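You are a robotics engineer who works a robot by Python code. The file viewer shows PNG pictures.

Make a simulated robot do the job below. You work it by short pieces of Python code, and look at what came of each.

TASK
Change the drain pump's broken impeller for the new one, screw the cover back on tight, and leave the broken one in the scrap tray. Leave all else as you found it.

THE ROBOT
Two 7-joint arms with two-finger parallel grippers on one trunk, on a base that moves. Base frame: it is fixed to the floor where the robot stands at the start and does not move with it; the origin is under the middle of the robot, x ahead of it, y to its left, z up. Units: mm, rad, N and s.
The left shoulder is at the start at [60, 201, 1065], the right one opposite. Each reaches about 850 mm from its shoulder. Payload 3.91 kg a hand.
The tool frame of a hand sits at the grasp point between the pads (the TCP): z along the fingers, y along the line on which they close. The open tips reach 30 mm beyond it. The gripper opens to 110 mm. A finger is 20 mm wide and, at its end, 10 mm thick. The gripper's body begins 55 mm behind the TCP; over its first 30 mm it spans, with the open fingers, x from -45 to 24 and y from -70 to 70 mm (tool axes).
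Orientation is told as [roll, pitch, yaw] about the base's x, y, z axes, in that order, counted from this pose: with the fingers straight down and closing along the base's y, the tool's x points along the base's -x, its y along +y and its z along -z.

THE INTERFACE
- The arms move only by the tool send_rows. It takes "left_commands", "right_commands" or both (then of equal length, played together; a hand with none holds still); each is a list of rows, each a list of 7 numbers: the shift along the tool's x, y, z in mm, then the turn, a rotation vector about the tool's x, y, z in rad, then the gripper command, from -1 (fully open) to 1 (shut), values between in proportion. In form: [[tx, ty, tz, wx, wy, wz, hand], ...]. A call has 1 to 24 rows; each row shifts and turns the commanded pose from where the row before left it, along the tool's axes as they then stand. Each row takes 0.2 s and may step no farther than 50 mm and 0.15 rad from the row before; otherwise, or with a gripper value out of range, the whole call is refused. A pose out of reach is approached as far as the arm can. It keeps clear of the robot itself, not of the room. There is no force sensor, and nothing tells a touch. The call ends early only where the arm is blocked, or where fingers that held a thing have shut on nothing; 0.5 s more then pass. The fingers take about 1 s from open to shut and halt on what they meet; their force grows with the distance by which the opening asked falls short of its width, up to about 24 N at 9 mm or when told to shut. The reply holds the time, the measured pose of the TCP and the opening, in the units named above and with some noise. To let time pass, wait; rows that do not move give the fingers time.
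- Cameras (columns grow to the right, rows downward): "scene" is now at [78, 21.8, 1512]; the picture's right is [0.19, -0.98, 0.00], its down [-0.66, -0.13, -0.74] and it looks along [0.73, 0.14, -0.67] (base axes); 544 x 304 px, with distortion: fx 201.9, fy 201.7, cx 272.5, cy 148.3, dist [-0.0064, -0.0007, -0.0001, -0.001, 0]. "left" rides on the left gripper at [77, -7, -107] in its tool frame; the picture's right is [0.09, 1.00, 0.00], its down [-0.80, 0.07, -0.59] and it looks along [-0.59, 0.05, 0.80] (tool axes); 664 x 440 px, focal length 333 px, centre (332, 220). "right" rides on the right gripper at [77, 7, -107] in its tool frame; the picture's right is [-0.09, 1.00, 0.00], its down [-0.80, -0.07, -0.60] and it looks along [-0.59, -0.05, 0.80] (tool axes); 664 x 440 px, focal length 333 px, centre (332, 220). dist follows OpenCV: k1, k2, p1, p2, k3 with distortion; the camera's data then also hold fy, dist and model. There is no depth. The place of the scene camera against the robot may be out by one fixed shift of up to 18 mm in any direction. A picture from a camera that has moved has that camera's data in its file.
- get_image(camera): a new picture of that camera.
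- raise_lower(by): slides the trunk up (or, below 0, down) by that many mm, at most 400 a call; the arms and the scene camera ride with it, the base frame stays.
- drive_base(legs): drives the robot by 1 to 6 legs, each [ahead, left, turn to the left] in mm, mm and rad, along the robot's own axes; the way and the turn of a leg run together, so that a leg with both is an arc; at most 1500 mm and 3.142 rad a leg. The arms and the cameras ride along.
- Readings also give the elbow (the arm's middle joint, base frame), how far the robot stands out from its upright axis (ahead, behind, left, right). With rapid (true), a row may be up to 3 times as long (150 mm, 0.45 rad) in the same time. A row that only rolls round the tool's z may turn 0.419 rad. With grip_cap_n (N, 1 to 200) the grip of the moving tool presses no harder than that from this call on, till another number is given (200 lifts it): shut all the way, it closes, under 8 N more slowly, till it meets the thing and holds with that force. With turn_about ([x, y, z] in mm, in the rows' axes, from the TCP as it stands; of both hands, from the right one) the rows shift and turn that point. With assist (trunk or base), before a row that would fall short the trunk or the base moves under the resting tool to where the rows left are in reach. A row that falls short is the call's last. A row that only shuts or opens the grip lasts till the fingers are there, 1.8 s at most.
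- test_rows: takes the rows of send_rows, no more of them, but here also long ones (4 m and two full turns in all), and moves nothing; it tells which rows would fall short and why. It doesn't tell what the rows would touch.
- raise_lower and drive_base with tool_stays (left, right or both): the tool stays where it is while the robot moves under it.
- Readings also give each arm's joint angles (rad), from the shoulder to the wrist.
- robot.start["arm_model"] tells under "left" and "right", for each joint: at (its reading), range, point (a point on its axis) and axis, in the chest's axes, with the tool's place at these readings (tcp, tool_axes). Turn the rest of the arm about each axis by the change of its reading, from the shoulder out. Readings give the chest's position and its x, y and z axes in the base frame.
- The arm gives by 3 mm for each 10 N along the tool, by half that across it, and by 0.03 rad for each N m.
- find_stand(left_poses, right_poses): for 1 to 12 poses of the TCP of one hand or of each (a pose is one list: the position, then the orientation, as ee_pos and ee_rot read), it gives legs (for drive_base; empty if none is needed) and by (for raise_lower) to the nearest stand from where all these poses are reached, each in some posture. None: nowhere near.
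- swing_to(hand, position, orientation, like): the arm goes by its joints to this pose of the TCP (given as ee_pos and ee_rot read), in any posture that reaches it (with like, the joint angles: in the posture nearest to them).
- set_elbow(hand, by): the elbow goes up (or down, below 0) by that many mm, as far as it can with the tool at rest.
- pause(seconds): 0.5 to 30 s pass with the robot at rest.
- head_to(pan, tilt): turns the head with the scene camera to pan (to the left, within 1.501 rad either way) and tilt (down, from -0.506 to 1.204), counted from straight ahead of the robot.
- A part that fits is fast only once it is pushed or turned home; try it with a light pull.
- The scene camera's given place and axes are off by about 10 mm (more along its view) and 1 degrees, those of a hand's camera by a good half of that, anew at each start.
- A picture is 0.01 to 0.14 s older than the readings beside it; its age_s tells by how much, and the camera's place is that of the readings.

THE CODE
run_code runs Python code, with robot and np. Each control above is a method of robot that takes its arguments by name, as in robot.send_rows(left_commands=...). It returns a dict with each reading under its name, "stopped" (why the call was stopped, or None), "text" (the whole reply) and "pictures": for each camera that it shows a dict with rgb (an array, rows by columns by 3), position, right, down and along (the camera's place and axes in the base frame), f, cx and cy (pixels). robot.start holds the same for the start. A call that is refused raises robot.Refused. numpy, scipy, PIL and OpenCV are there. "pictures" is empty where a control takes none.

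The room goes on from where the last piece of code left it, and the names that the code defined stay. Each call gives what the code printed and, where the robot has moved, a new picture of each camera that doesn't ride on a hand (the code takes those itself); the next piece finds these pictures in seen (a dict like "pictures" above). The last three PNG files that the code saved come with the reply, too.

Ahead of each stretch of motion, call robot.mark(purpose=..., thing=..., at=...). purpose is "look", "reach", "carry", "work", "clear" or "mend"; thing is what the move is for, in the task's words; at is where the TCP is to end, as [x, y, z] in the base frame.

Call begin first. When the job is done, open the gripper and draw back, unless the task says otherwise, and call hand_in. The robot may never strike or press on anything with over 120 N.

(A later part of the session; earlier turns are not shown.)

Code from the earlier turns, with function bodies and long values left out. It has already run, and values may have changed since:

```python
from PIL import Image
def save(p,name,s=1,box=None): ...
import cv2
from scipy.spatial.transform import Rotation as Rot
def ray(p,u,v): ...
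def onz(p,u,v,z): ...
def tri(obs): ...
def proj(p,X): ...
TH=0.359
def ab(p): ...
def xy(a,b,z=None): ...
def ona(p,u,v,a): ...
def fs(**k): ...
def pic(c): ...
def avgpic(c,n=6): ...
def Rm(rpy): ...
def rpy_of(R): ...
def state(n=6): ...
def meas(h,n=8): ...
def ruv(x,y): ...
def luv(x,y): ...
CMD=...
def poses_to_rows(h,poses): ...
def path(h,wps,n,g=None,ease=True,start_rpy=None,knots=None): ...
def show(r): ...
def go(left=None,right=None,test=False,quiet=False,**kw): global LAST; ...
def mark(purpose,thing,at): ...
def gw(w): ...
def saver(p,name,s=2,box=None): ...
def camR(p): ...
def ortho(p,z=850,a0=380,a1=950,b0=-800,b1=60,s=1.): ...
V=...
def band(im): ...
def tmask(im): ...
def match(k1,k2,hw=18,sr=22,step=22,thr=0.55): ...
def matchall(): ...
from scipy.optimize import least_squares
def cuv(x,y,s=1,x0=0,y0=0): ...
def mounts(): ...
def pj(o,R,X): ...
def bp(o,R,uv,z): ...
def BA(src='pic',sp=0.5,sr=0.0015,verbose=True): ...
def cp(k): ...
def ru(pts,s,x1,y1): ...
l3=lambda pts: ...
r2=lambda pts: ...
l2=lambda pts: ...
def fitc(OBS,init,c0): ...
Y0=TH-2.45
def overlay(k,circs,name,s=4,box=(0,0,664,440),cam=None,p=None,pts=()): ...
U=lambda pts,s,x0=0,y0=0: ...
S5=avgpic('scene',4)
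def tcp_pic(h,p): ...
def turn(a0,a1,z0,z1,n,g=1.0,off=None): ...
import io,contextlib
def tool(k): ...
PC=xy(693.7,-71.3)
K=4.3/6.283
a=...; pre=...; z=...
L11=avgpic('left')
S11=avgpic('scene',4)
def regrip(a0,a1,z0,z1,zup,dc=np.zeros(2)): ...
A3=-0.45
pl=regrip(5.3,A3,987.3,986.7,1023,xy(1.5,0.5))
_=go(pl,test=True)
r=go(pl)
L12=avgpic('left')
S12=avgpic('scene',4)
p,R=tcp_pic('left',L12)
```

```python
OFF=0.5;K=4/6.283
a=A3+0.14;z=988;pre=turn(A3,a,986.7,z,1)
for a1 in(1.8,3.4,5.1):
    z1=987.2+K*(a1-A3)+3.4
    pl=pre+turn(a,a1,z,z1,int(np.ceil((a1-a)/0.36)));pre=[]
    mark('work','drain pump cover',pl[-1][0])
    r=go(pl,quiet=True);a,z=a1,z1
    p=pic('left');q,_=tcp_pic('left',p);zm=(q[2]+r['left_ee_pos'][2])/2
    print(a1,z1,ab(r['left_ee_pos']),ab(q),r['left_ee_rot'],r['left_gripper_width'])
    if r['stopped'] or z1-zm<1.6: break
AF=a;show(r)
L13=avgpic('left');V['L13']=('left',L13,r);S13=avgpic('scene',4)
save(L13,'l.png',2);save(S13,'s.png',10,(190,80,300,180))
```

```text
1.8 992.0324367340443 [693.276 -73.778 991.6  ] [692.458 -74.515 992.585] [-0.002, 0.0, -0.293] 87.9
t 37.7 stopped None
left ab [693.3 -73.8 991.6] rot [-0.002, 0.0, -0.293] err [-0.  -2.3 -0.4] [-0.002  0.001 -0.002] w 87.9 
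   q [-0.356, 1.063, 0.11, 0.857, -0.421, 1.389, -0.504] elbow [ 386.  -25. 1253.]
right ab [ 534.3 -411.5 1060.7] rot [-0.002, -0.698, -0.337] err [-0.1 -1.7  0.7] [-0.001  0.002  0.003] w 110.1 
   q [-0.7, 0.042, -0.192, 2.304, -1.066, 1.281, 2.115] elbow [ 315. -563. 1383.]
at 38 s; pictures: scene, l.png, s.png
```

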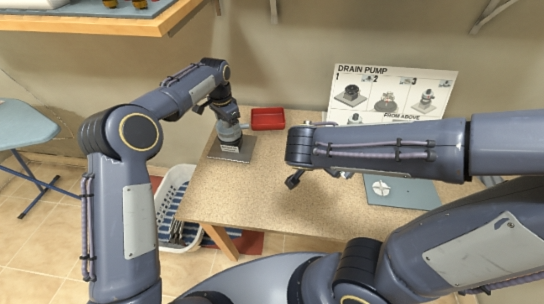

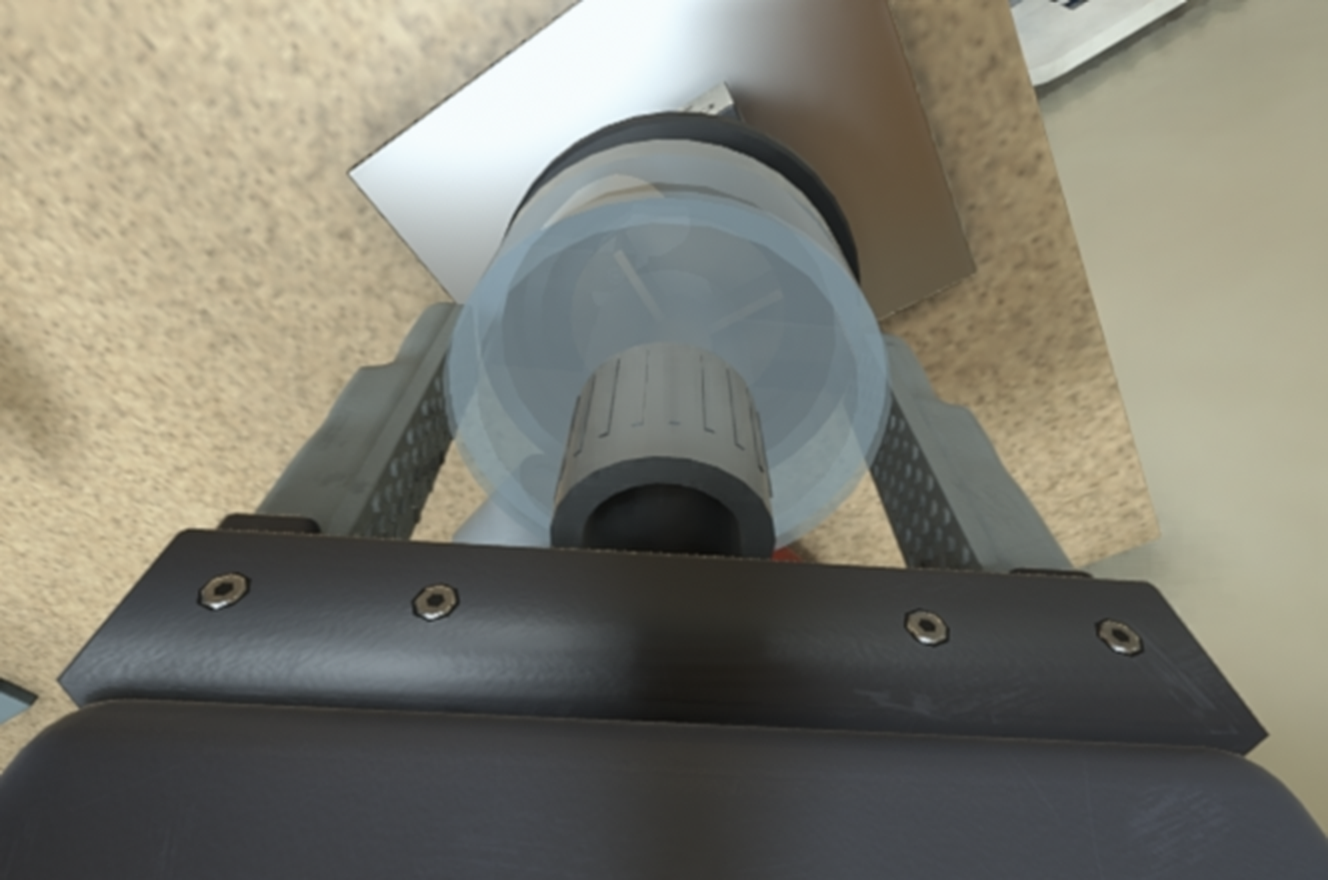

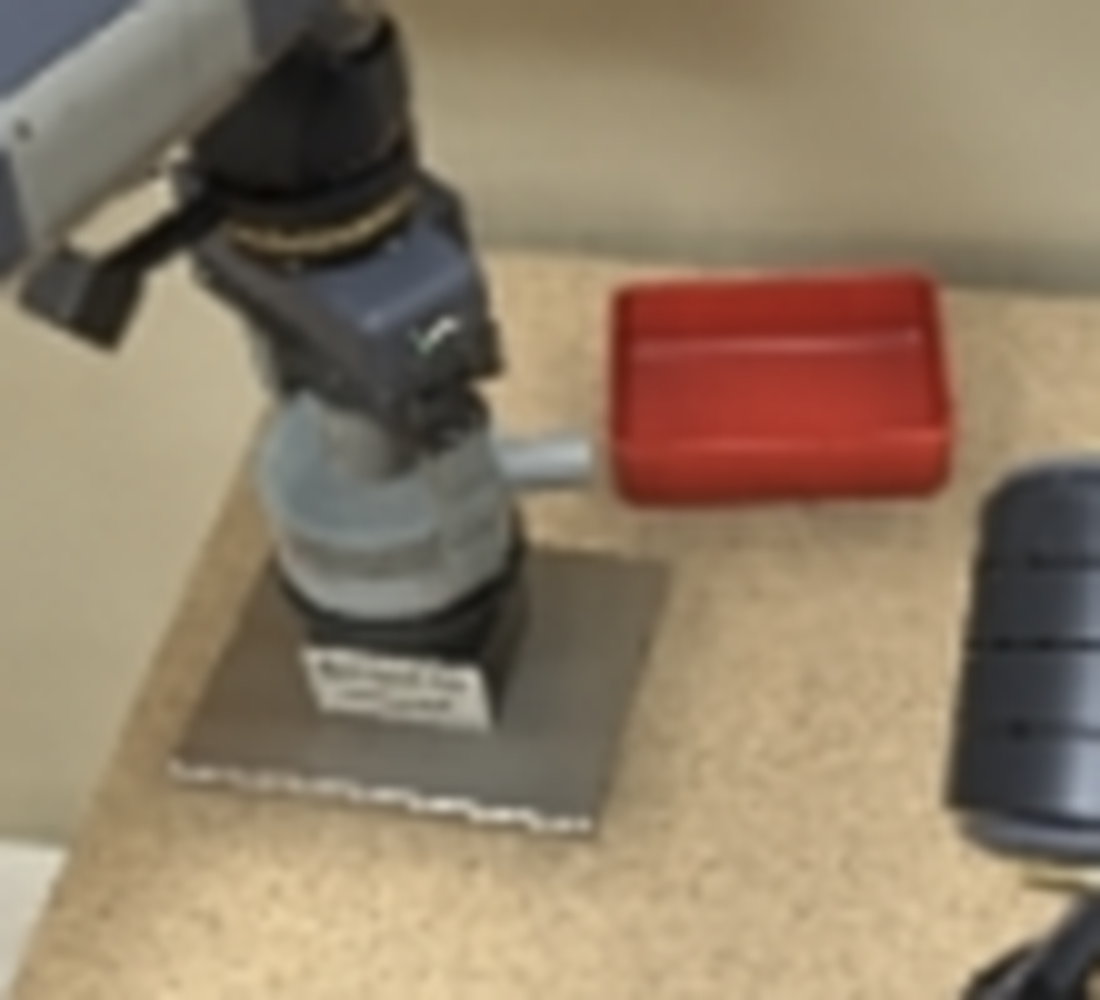

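```python
save(L12,'l.png',5,(205,40,465,290));save(L13,'l2.png',5,(205,40,465,290))
with contextlib.redirect_stdout(io.StringIO()): matchall()
MT,C,ZT,MN=BA('pic',sp=0.7,verbose=False)
for k in('L5','L7','L9','L10','L11','L12','L13'):
    p,R=tool(k);print(k,ab(p),rpy_of(R))
im=Image.new('RGB',(1500,700))
for i,s in enumerate((S5,S12,S13)): im.paste(Image.fromarray(s['rgb'].astype(np.uint8)).crop((205,100,255,170)).resize((500,700),Image.LANCZOS),(500*i,0))
im.save('s.png')
```

```text
L5 [691.564 -72.476 979.608] [-0.005 -0.001 -2.092]
L7 [693.88  -70.421 981.732] [-0.004 -0.004  0.612]
L9 [691.074 -70.951 983.441] [-0.006 -0.001 -3.02 ]
L10 [691.11  -72.793 982.982] [-0.007 -0.002 -2.097]
L11 [690.526 -70.62  986.724] [-0.004  0.    -3.078]
L12 [692.527 -71.406 986.987] [-0.003  0.    -2.544]
L13 [692.265 -73.567 992.614] [-0.003  0.001 -0.293]
at 38 s; pictures: l.png, l2.png, s.png
```

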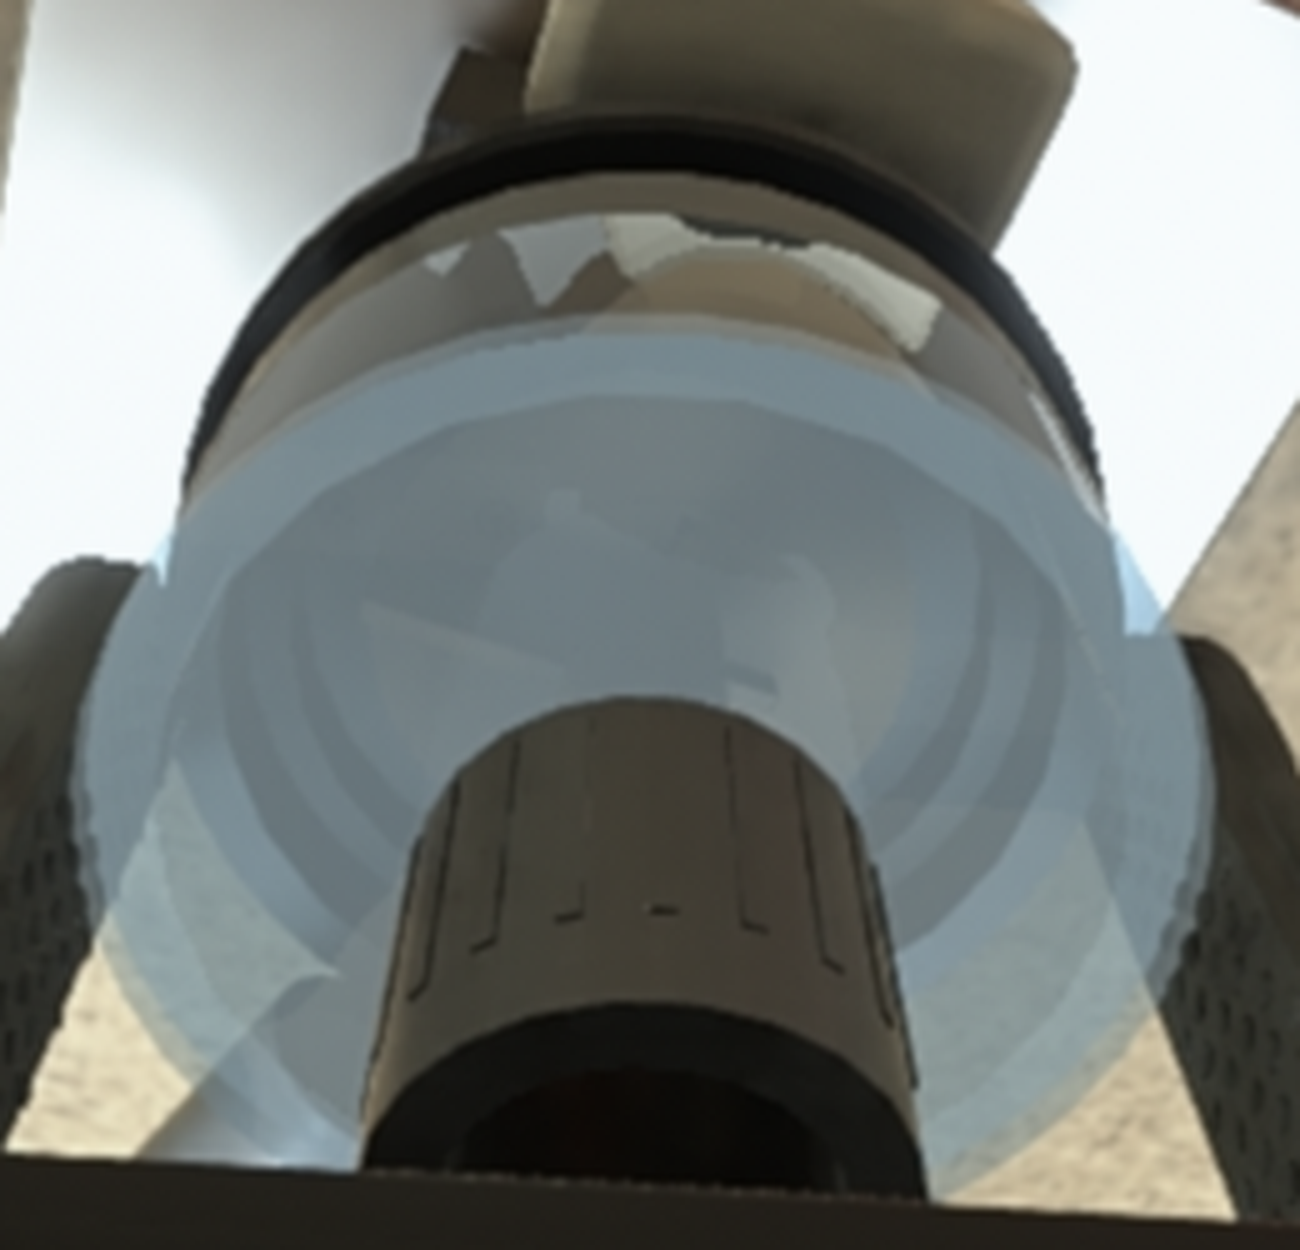

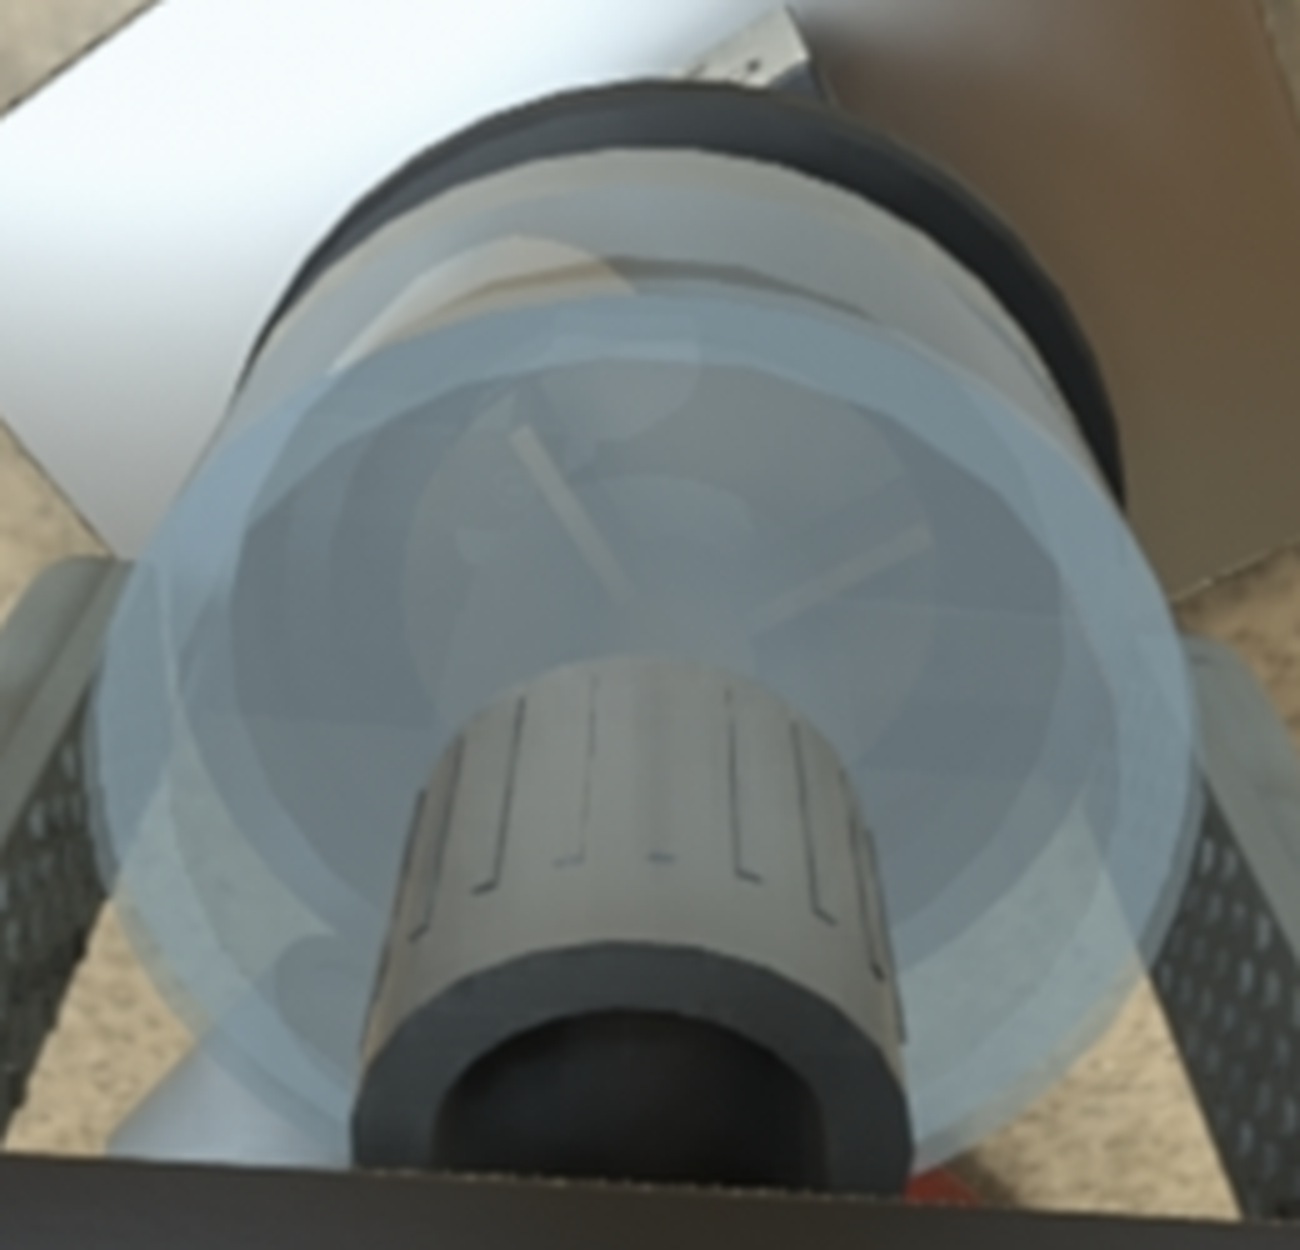

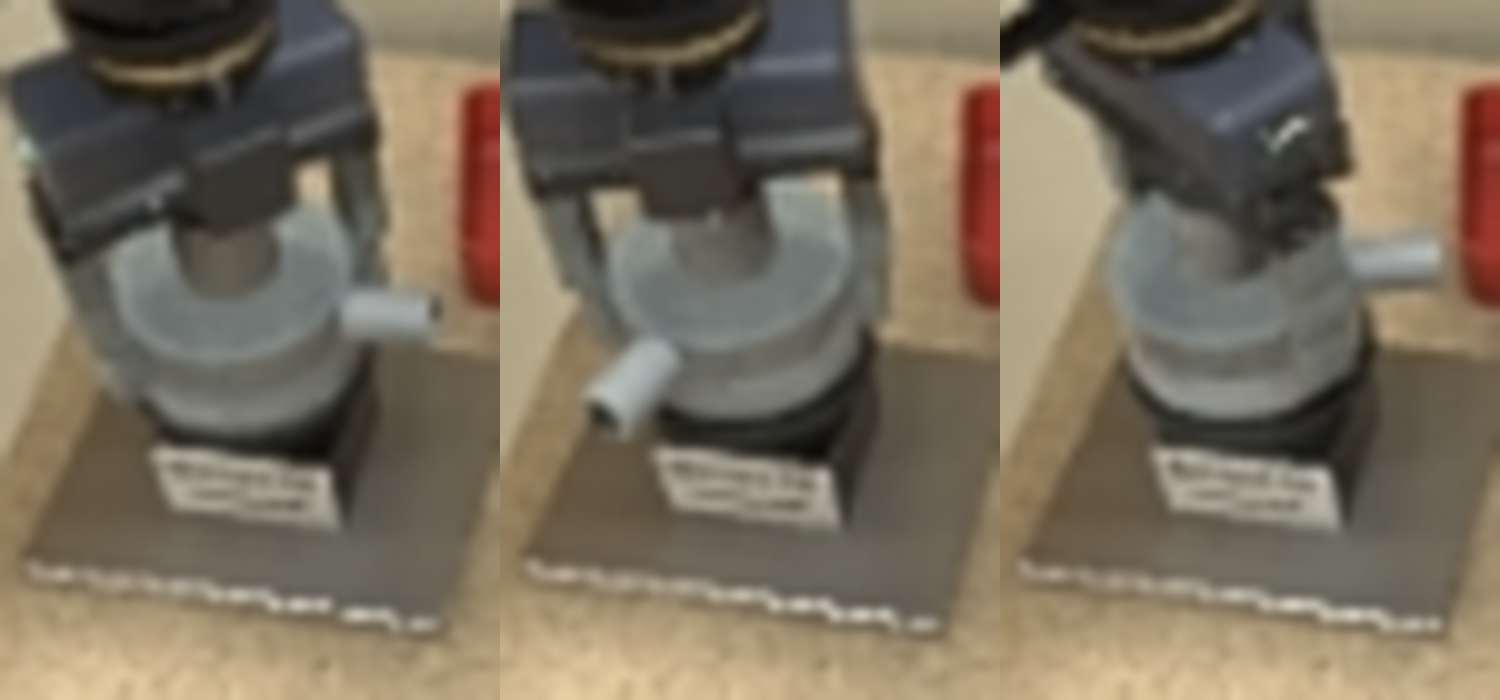

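```python
u5=lambda p:U(p,5,205,40)
O12=dict(top=u5([(75,790),(100,665),(300,425),(470,357),(650,335),(900,385),(1100,510),(1200,700),(1213,830),(1030,1140),(110,960),(200,1090)]),
 bot=u5([(650,171),(450,212),(300,318),(850,218),(1000,335)]),spoutb=u5([(650,695),(500,740),(800,752)]),
 spout=u5([(640,1001),(500,1033),(400,1105),(800,1040),(900,1130)]),inner=u5([(640,1068),(520,1095),(780,1110)]))
O13=dict(top=u5([(84,750),(115,610),(300,385),(470,315),(650,295),(900,342),(1080,470),(1180,650),(1203,790),(1030,1110),(110,900),(200,1040)]),
 bot=u5([(660,147),(450,190),(310,290),(850,190),(1000,305)]),spoutb=u5([(650,654),(500,700),(790,705)]),
 spout=u5([(640,940),(480,980),(375,1070),(353,1140),(780,972),(880,1055),(913,1150)]),inner=u5([(635,1009),(500,1047),(435,1130),(770,1052),(825,1140)]))
RAD=dict(top=44,bot=44,spoutb=17.5,spout=17.7,inner=12.3);NS=list(RAD)
def cres(cam,O,pose,hs,rs):
    Q=Rot.from_rotvec([pose[3],pose[4],0]).as_matrix();o=Q.T@(cam[0]-pose[:3]);R=Q.T@cam[1]
    return np.concatenate([np.linalg.norm(bp(o,R,O[n],hs[n])[:,:2],axis=1)-rs[n] for n in O])
def res(x):
    hs=dict(zip(NS,[0,x[8],x[9],x[10],x[10]]));rs=dict(RAD,spout=x[11],inner=x[12])
    return np.r_[cres(C['L12'],O12,np.r_[x[:3],0,0],hs,rs),cres(C['L13'],O13,x[3:8],hs,rs)]
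s=least_squares(res,np.r_[PC,988,PC,989,0,0,-40,0,35,17.7,12.3]);x=s.x
print(ab(x[:3]),ab(x[3:6]),x[6:],s.fun.std())
for k,q in(('L12',x[:3]),('L13',x[3:6])):
    p,R=tool(k);print(k,R.T@(q-p))
print('axis in tool',tool('L13')[1].T@Rot.from_rotvec([x[6],x[7],0]).as_matrix()[:,2])
```

```text
[692.32  -71.515 988.736] [691.187 -72.93  991.156] [  0.013  -0.011 -41.186  -0.441  34.261  17.466  12.487] 0.1786049226482908
L12 [-0.227  0.053 -1.75 ]
L13 [ 1.242 -0.144  1.459]
axis in tool [ 0.007 -0.018 -1.   ]
at 38 s; pictures: none, as the robot has not moved
```

```python
pl=turn(1.8,1.8,992,998,2)
mark('carry','drain pump cover',np.r_[PC,1036])
r=go(pl)
L14=avgpic('left',3)
d=np.abs(cv2.Canny(L14['rgb'].astype(np.uint8),40,80)[215:270,280:390].astype(float))
g=lambda p:cv2.cvtColor(p['rgb'].astype(np.uint8),cv2.COLOR_RGB2GRAY).astype(np.float32)
c=cv2.matchTemplate(g(L14)[195:275,275:390],g(L13)[215:265,290:375],cv2.TM_CCOEFF_NORMED);iy,ix=np.unravel_index(c.argmax(),c.shape);print('shift in hand px',iy-20,ix-15,c.max())
S14=avgpic('scene',3);print('plate change',np.abs(S14['rgb']-S13['rgb'])[150:166,205:255].mean())
save(L14,'l.png',2);save(S14,'s.png',10,(190,80,300,180))
```

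```text
t 38.7 stopped None
left ab [693.7 -73.1 998.2] rot [-0.002, 0.0, -0.295] err [ 0.2 -1.5  0.2] [-0.002  0.001 -0.004] w 87.3 
   q [-0.358, 1.058, 0.112, 0.846, -0.421, 1.405, -0.51] elbow [ 388.  -27. 1253.]
right ab [ 534.4 -411.4 1060.7] rot [-0.003, -0.698, -0.337] err [-0.  -1.5  0.7] [-0.002  0.003  0.002] w 110.1 
   q [-0.7, 0.04, -0.192, 2.302, -1.065, 1.281, 2.115] elbow [ 315. -563. 1383.]
shift in hand px 3 0 0.99569035
plate change 1.0896180555555555
at 39 s; pictures: scene, l.png, s.png
```

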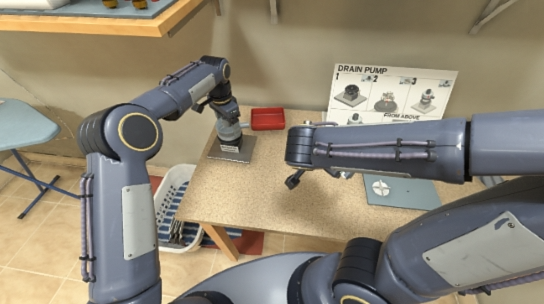

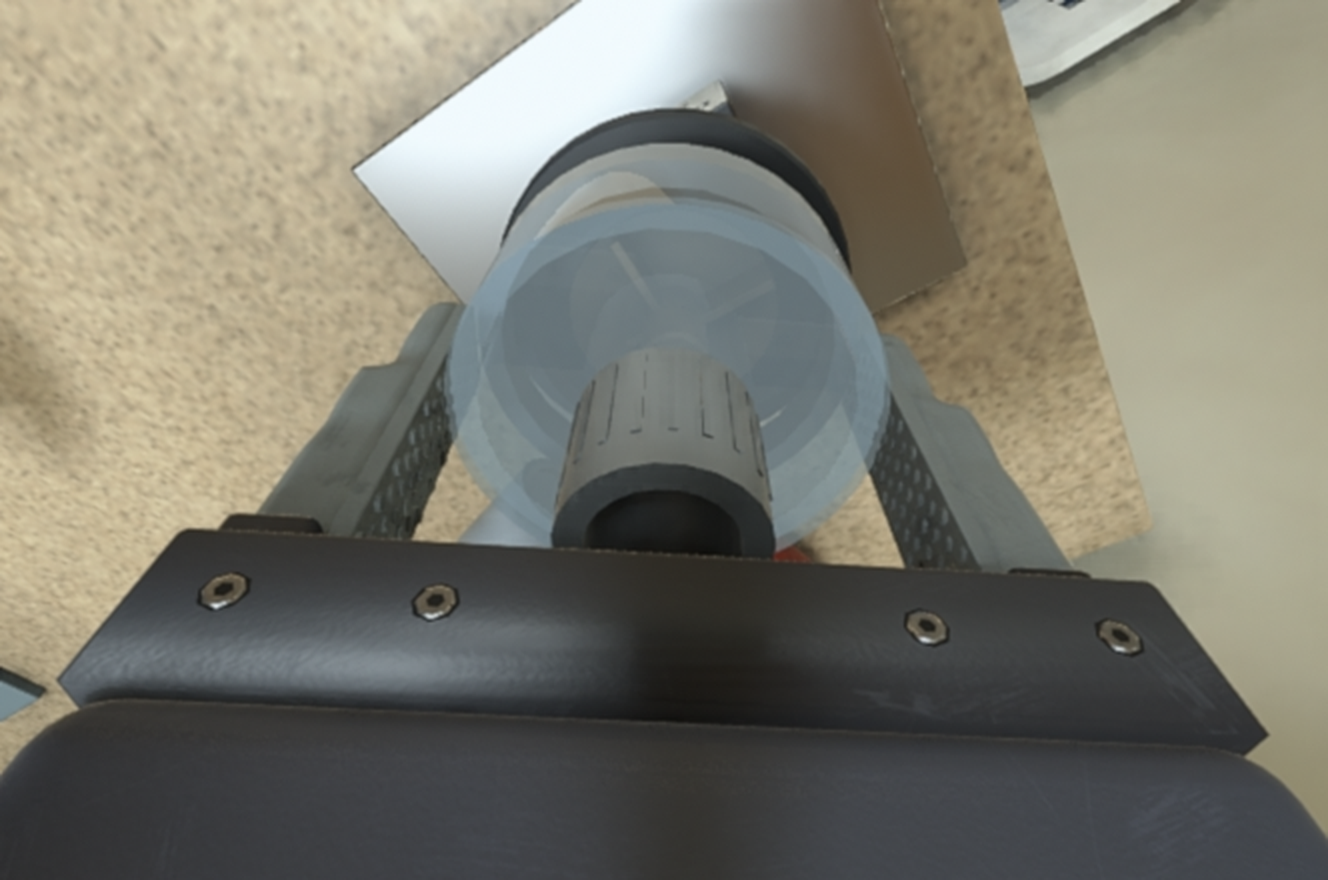

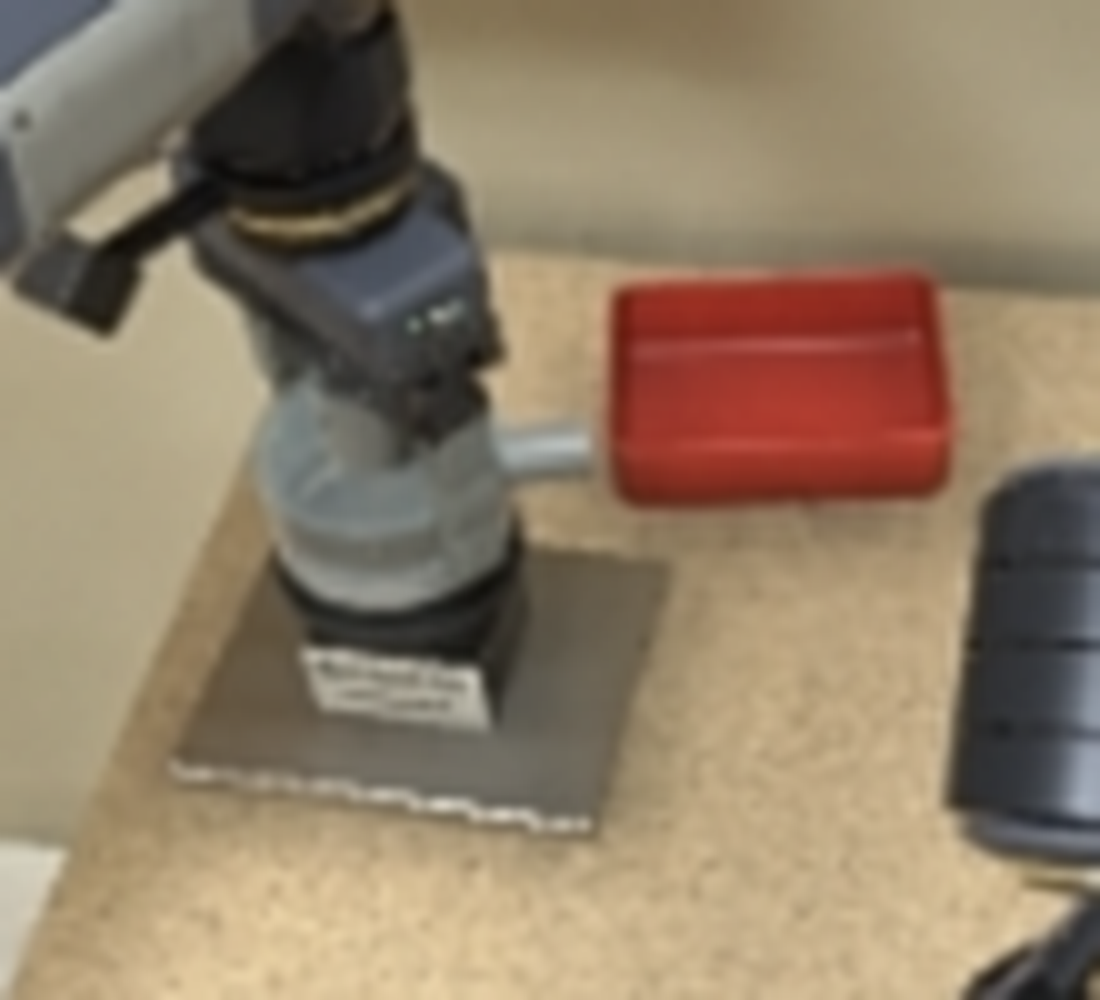

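```python
V['L14']=('left',L14,r)
yl=Y0+1.8;c=CMD['left'][0][:2]
pl=path('left',[(np.r_[c,1038],[0,0,yl]),(xy(620,-58,1042),[0,0,yl]),(xy(475,-10,1030),[0,0,yl])],13,knots=[0,.28,.55,1])
pl+=[pl[-1]]*3
YR=TH+0.9
pr=path('right',[(xy(580,-330,1060),[0,-0.3,TH+0.15]),(xy(660,-115,1055),[0,0,YR])],16,g=gw(45),knots=[0,.53,1])
print([round(float(np.linalg.norm(a[0]-b[0]))) for a,b in zip(pl,pr)])
_=go(pl,pr,test=True);assert 'every row' in _['text']
mark('carry','drain pump cover',pl[-1][0])
r=go(pl,pr)
L15=avgpic('left',3);R15=avgpic('right',8);V['R15']=('right',R15,r);V['L15']=('left',L15,r);S15=avgpic('scene',3)
save(L15,'l.png',2);save(R15,'r.png',2)
```

```text
[377, 371, 362, 351, 334, 315, 299, 287, 278, 269, 262, 260, 251, 232, 219, 214]
left_commands 16 max step 30.6 0.0
right_commands 16 max step 40.9 0.12
every row is in reach
t 43.0 stopped None
left ab [ 473.5   -9.1 1031.2] rot [-0.002, 0.0, -0.295] err [-1.7  0.3  1.2] [-0.002  0.001 -0.004] w 87.3 
   q [-0.222, 0.36, 0.096, 1.805, -0.407, 1.124, -0.517] elbow [ 196.   29. 1371.]
right ab [ 658.8 -115.4 1054. ] rot [0.002, 0.004, 1.258] err [-0.9 -0.8 -1. ] [-0.003  0.003 -0.001] w 45.5 
   q [-0.497, 0.845, -0.105, 1.059, -0.243, 1.395, -0.035] elbow [ 460. -352. 1318.]
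at 43 s; pictures: scene, l.png, r.png
```

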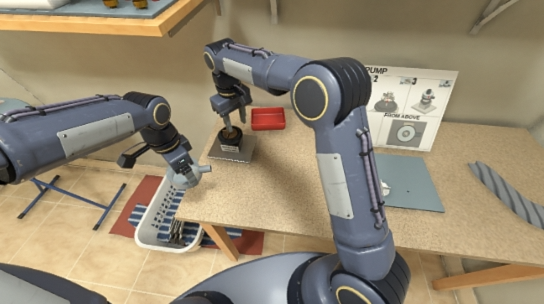

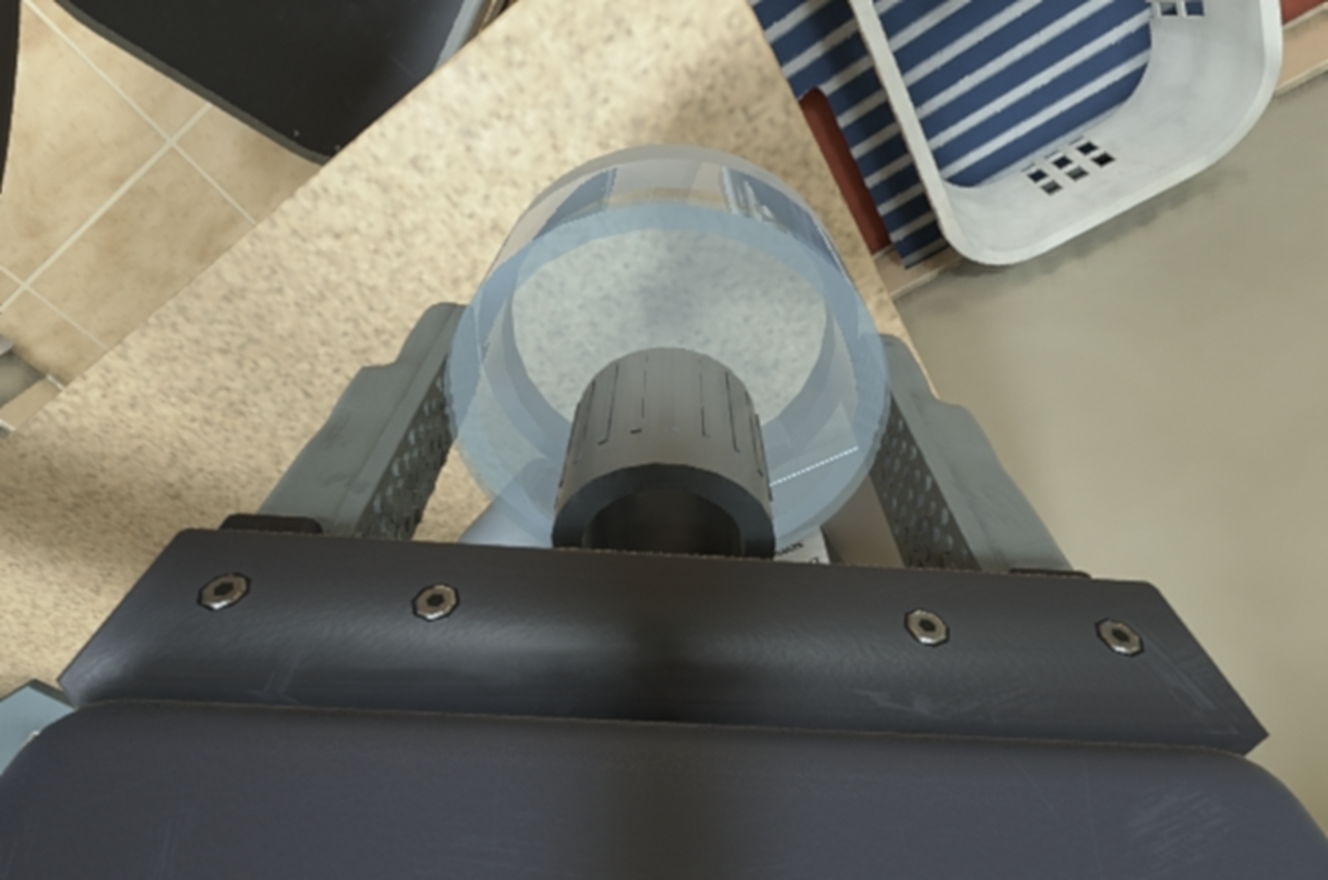

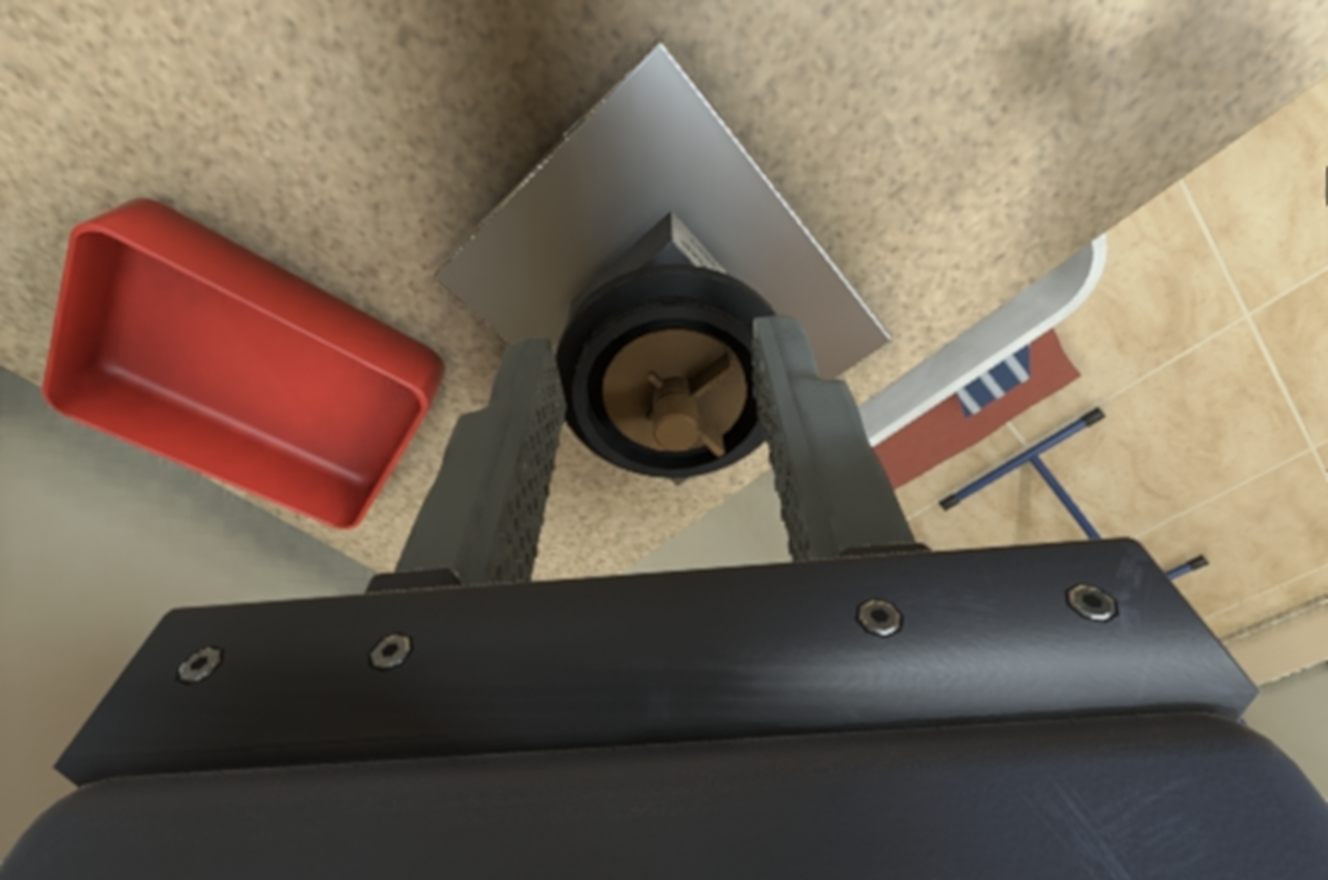

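```python
with contextlib.redirect_stdout(io.StringIO()): matchall()
MT,C,ZT,MN=BA('pic',sp=0.7)
def gam(p,g=0.6): 
    q=dict(p);q['rgb']=255*(p['rgb']/255.)**g;return q
save(gam(R15),'r.png',10,(275,125,400,245))
print(ab(tool('R15')[0]))
```

```text
pic cost 139.03197228305757 rms 0.26589966648017904 0.5469389615347972
 L [ 0.453  0.159 -1.511  0.298 -1.069  1.904] [0.226 0.123 0.611 0.087 0.095 0.175] 
 R [ 1.338  1.202  0.574 -1.646 -1.088  1.979] [0.258 0.173 0.613 0.157 0.172 0.194] 
 [ 9.72  -0.502  0.941 -0.044  0.889 -1.484  0.388  0.266] 0.6533622462341414
   L0 [ 0.42  0.23 -0.13] [-0.1 -0.4  0.4]
   R0 [ 0.17 -0.23 -0.15] [0.5 0.1 0.8]
   L2 [ 0.   -0.51 -0.13] [-0.7 -0.6 -1.3]
   R2 [-1.19  0.01 -0.47] [0.  1.1 0.2]
   L3 [ 0.68  0.18 -0.52] [ 1.5 -0.2  0.5]
   R3 [-0.26  0.1  -0.22] [-0.4 -1.9 -1.6]
   L4 [-0.19 -1.15  0.48] [-1.3  1.1  2. ]
   L5 [-0.19 -0.14  0.14] [1.1 0.8 1.4]
   L6 [ 1.12 -0.31  0.99] [-1.7 -0.5 -3.9]
   L7 [ 0.6 -0.3 -0.1] [-0.7  0.6 -0. ]
   L8 [0.76 0.2  0.26] [ 0.6 -0.2  0.1]
   L9 [-0.7   0.1  -0.26] [ 0.2 -0.5  0.1]
   L10 [ 0.44  0.14 -0.63] [-0.4  0.   0.5]
   L11 [-0.05  0.58  0.01] [ 1.3  0.6 -1.4]
   L12 [ 0.35  0.72 -0.11] [ 1.1 -0.6 -0.1]
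   L13 [-0.01  0.52  0.02] [1.1 0.4 0.6]
   L14 [-1.07  0.28  0.24] [0.4 0.6 0.7]
   R15 [-2.94 -1.12  1.01] [-0.3  0.3  0.3]
   L15 [ 0.58  0.43 -0.22] [ 1.  -0.3  1. ]
[ 657.865 -116.346 1054.544]
at 43 s; pictures: r.png
```

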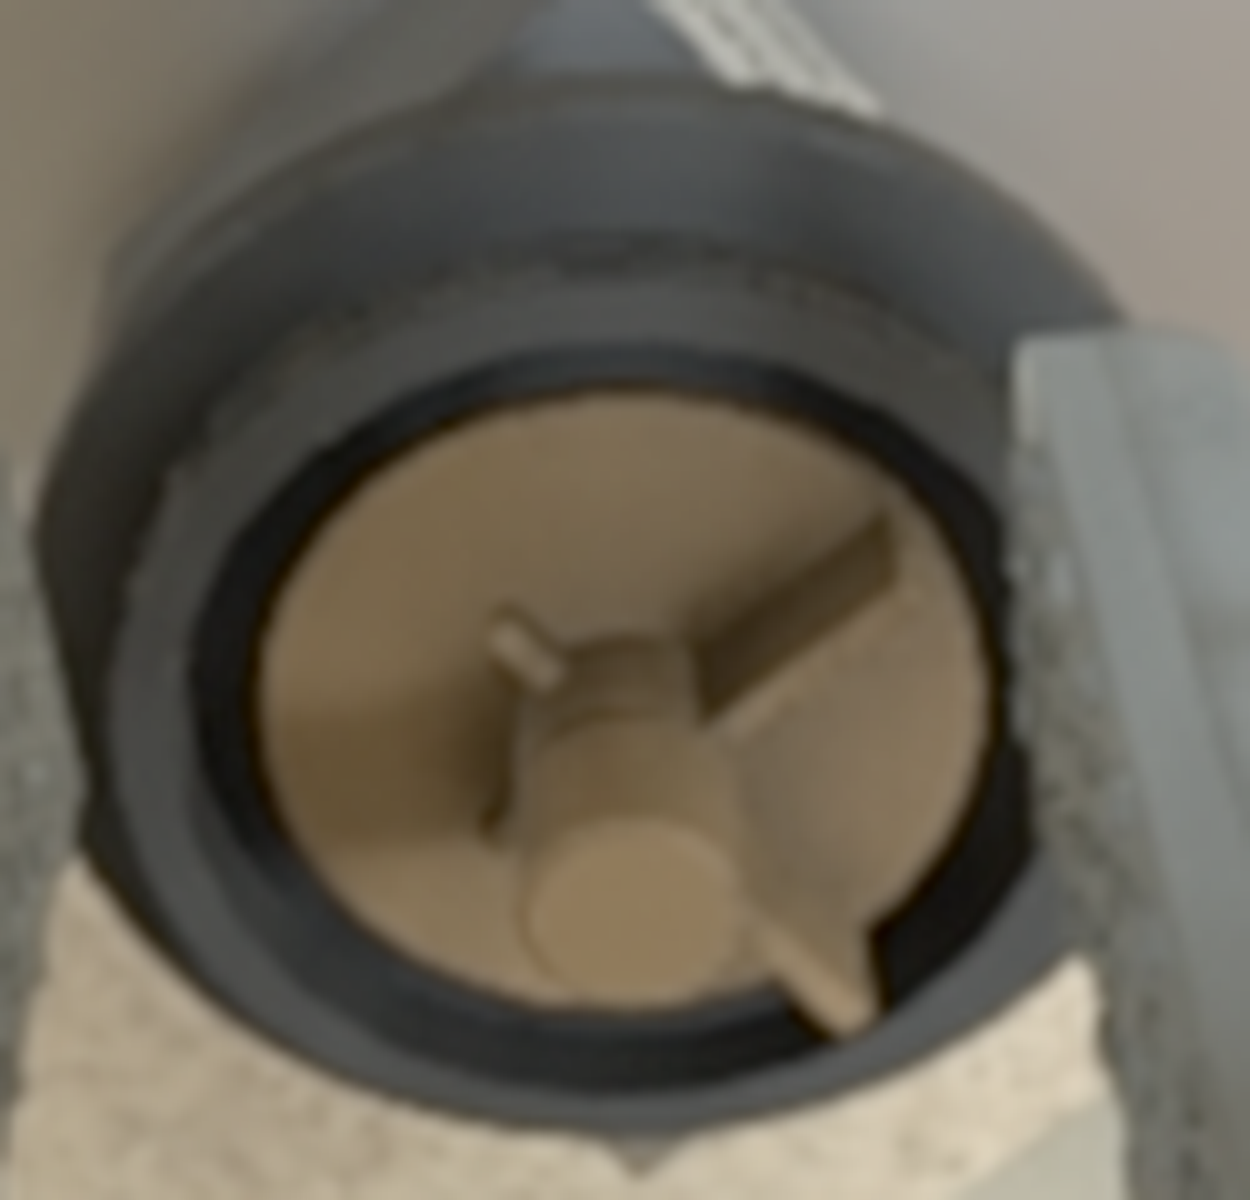

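```python
u=lambda p:U(p,10,275,125)
OI=dict(disc=u([(256,700),(340,490),(620,390),(850,452),(988,680),(930,870),(620,1015),(360,930)]),
 hub=u([(528,910),(560,845),(632,817),(710,845),(738,905),(705,978),(632,1003),(560,978)]),
 step=u([(545,745),(620,710),(680,725)]),
 neck_in=u([(188,680),(300,470),(620,340),(900,420),(900,1005),(620,1097),(330,990)]),
 neck_out=u([(108,720),(620,1137),(300,1040),(900,1075),(620,280)]))
AX=xy(692.4,-71.5)
def fit1(cam,uv,c=None,z0=950,r=None,z=None):
    if c is not None:
        s=least_squares(lambda x:np.linalg.norm(bp(*cam,uv,x[0])[:,:2]-c,axis=1)-(x[1] if r is None else r),[z0,10.]);return s.x.round(2),s.fun.std().round(2)
    s=least_squares(lambda x:np.linalg.norm(bp(*cam,uv,x[2] if z is None else z)[:,:2]-x[:2],axis=1)-(x[3] if r is None else r),np.r_[bp(*cam,uv,z0 if z is None else z).mean(0),10.]);return s.x.round(2),s.fun.std().round(2)
for n in OI: print(n,fit1(C['R15'],OI[n],AX))
print('step r8',fit1(C['R15'],OI['step'],AX,r=8))
for z in(957,960):
  for q in [(905,590),(860,1030),(500,635)]:
    d=ab(bp(*C['R15'],u([q]),z)[0,:2]-AX);print(z,'vane',np.linalg.norm(d),np.arctan2(d[1],d[0]))
print('tray rim',[ab(q).round(0) for q in bp(*C['R15'],U([(72,222),(433,393),(352,535),(40,400)],2),895)])
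print('tray bottom',[ab(q).round(0) for q in bp(*C['R15'],U([(145,195),(447,358)],2),860)])
ON=dict(disc=ru([(152,450),(200,540),(400,648),(500,662),(640,635),(725,540),(640,412),(560,375)],10,240,140),hub=ru([(350,255),(420,215),(490,238),(522,280),(450,312),(385,295)],10,240,140))
x,e=fit1(C['R3'],ON['disc'],z0=870,r=28);print('new disc',ab(x[:3]),e)
print('new hub',fit1(C['R3'],ON['hub'],c=x[:2],z0=900))
```

```text
disc (array([948.27,  27.95]), np.float64(0.27))
hub (array([973.01,   7.67]), np.float64(0.31))
step (array([957.91,   7.1 ]), np.float64(0.04))
neck_in (array([951.7 ,  32.97]), np.float64(0.45))
neck_out (array([951.91,  38.  ]), np.float64(0.45))
step r8 (array([937.9,  10. ]), np.float64(2.06))
957 vane 25.66926750500927 3.0642520762611225
957 vane 29.444410085250677 1.4805817388076703
957 vane 15.706537720613452 -1.735818409041995
960 vane 26.54489273586358 3.1237689093236867
960 vane 27.444087726278667 1.5237535322305533
960 vane 17.187539950992765 -1.797645243498072
tray rim [array([ 829., -272.,  895.]), array([ 795., -126.,  895.]), array([ 905., -105.,  895.]), array([ 930., -253.,  895.])]
tray bottom [array([ 824., -267.,  860.]), array([ 798., -128.,  860.])]
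new disc [ 576.418 -628.794  866.86 ] 0.4
new hub (array([892.86,   8.74]), np.float64(0.5))
at 43 s; pictures: none, as the robot has not moved
```

```python
RC=xy(694.2,-70.5)
pr=path('right',[(np.r_[RC-xy(4,5),1025],[0,0,YR]),(np.r_[RC,1003],[0,0,YR])],6,g=gw(36))
mark('reach','broken impeller',pr[-1][0])
r=go(None,pr)
R16=avgpic('right',8);V['R16']=('right',R16,r)
def upd():
    global MT,C,ZT,MN
    with contextlib.redirect_stdout(io.StringIO()): matchall()
    MT,C,ZT,MN=BA('read',sp=0.7,verbose=False)
for k in('L6','L8','L10','L14'): V.pop(k)
upd()
for k in('L5','L7','L12','R15','R16'):print(k,ab(tool(k)[0]),rpy_of(tool(k)[1]))
save(gam(R16),'r.png',8,(255,85,415,235))
```

```text
t 44.6 stopped None
left ab [ 473.7   -9.4 1031.7] rot [-0.002, -0.002, -0.295] err [-1.4  0.1  1.7] [-0.002 -0.001 -0.004] w 87.3 
   q [-0.222, 0.36, 0.096, 1.805, -0.407, 1.126, -0.515] elbow [ 190.   32. 1370.]
right ab [ 692.8  -70.8 1002.5] rot [0.002, -0.001, 1.255] err [-1.2 -0.8 -0.5] [ 0.002  0.002 -0.004] w 36.5 
   q [-0.461, 1.075, -0.098, 0.808, -0.234, 1.403, -0.054] elbow [ 487. -303. 1262.]
L5 [692.622 -72.254 979.49 ] [-0.005 -0.002 -2.092]
L7 [695.688 -69.897 981.317] [-0.005 -0.002  0.611]
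L12 [693.466 -70.998 986.98 ] [-0.003  0.    -2.543]
R15 [ 658.518 -116.501 1054.603] [0.001 0.005 1.257]
R16 [ 692.451  -71.059 1002.443] [ 0.002 -0.001  1.255]
at 45 s; pictures: scene, r.png
```

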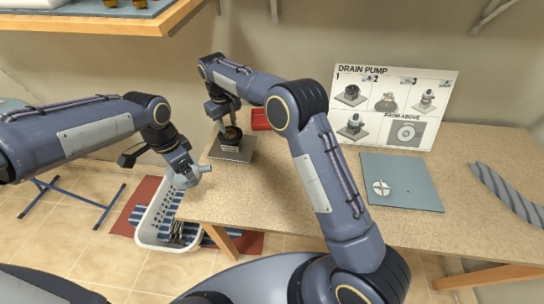

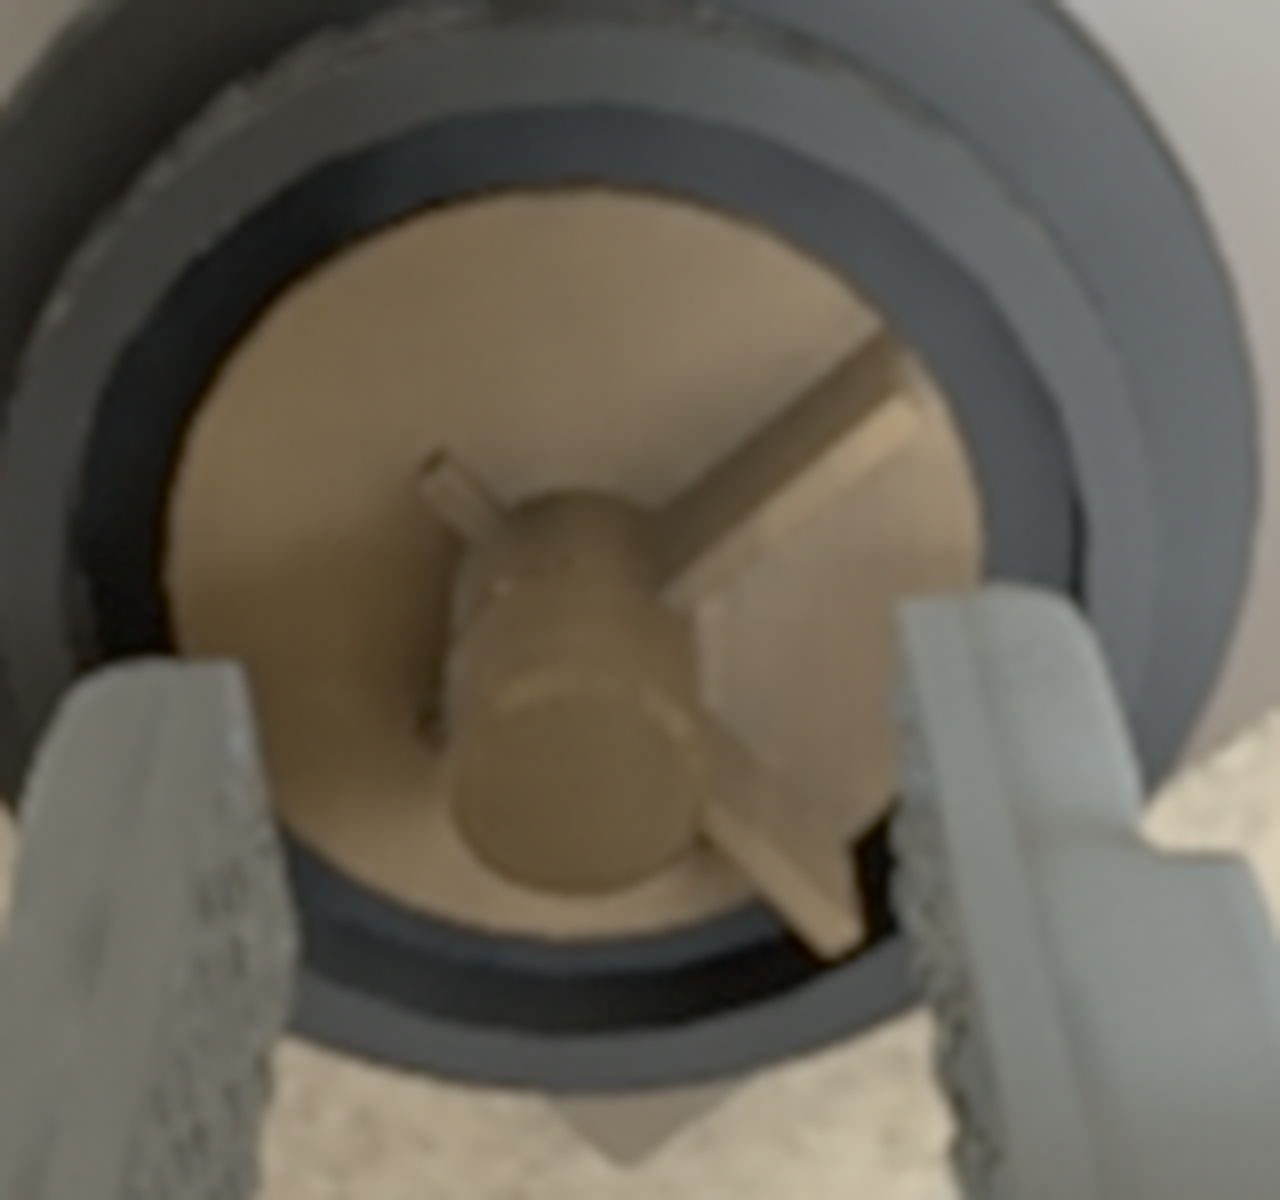

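```python
u=lambda p:U(p,8,255,85)
OJ=dict(disc=u([(163,570),(250,325),(420,207),(580,184),(760,230),(880,322),(985,560),(860,835),(730,910),(570,940),(400,905),(290,830)]),
 hub=u([(452,790),(500,875),(575,897),(660,872),(705,790),(580,692)]),
 neck_in=u([(68,560),(150,315),(370,143),(590,101),(850,180),(1020,340),(1086,540),(800,992),(570,1035),(330,985)]),
 neck_out=u([(570,1094),(300,1040),(850,1043),(1158,560)]))
OB={n:[('R15',OI[n]),('R16',OJ[n])] for n in OJ}
x=fitc(OB,dict(disc=(948,28),hub=(973,8),neck_in=(952,33),neck_out=(952,38)),AX);XI=x
p,R=tool('R16');print('hub top in tool',R.T@(np.r_[x[:2],x[4]]-p))
t=tri([(cp('R15'),*U([(860,1030)],10,275,125)[0]),(cp('R16'),*u([(847,950)])[0])]);print(ab(t[0]),np.linalg.norm(t[0][:2]-x[:2]),t[1])
t=tri([(cp('R15'),*U([(905,590)],10,275,125)[0]),(cp('R16'),*u([(912,408)])[0])]);print(ab(t[0]),np.linalg.norm(t[0][:2]-x[:2]),t[1])
print('tips in tool',bp(*MT['right'],u([(240,660),(298,950),(900,600),(890,890)]),30))
```

```text
centre ab [693.304 -70.895] rms 0.41462190632387425
{'disc': array([947.2,  27.7]), 'hub': array([972.5,   7.5]), 'neck_in': array([951. ,  33.3]), 'neck_out': array([951.6,  38.3])}
hub top in tool [-0.639 -0.625 29.907]
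[692.287 -46.876 964.814] 24.039622746068083 [0.1, 0.1]
[666.158 -70.856 960.603] 27.146320990430105 [0.5, 0.5]
tips in tool [[ 10.034 -18.668  30.   ]
 [-10.013 -18.756  30.   ]
 [  9.933  19.041  30.   ]
 [ -9.429  17.756  30.   ]]
at 45 s; pictures: none, as the robot has not moved
```

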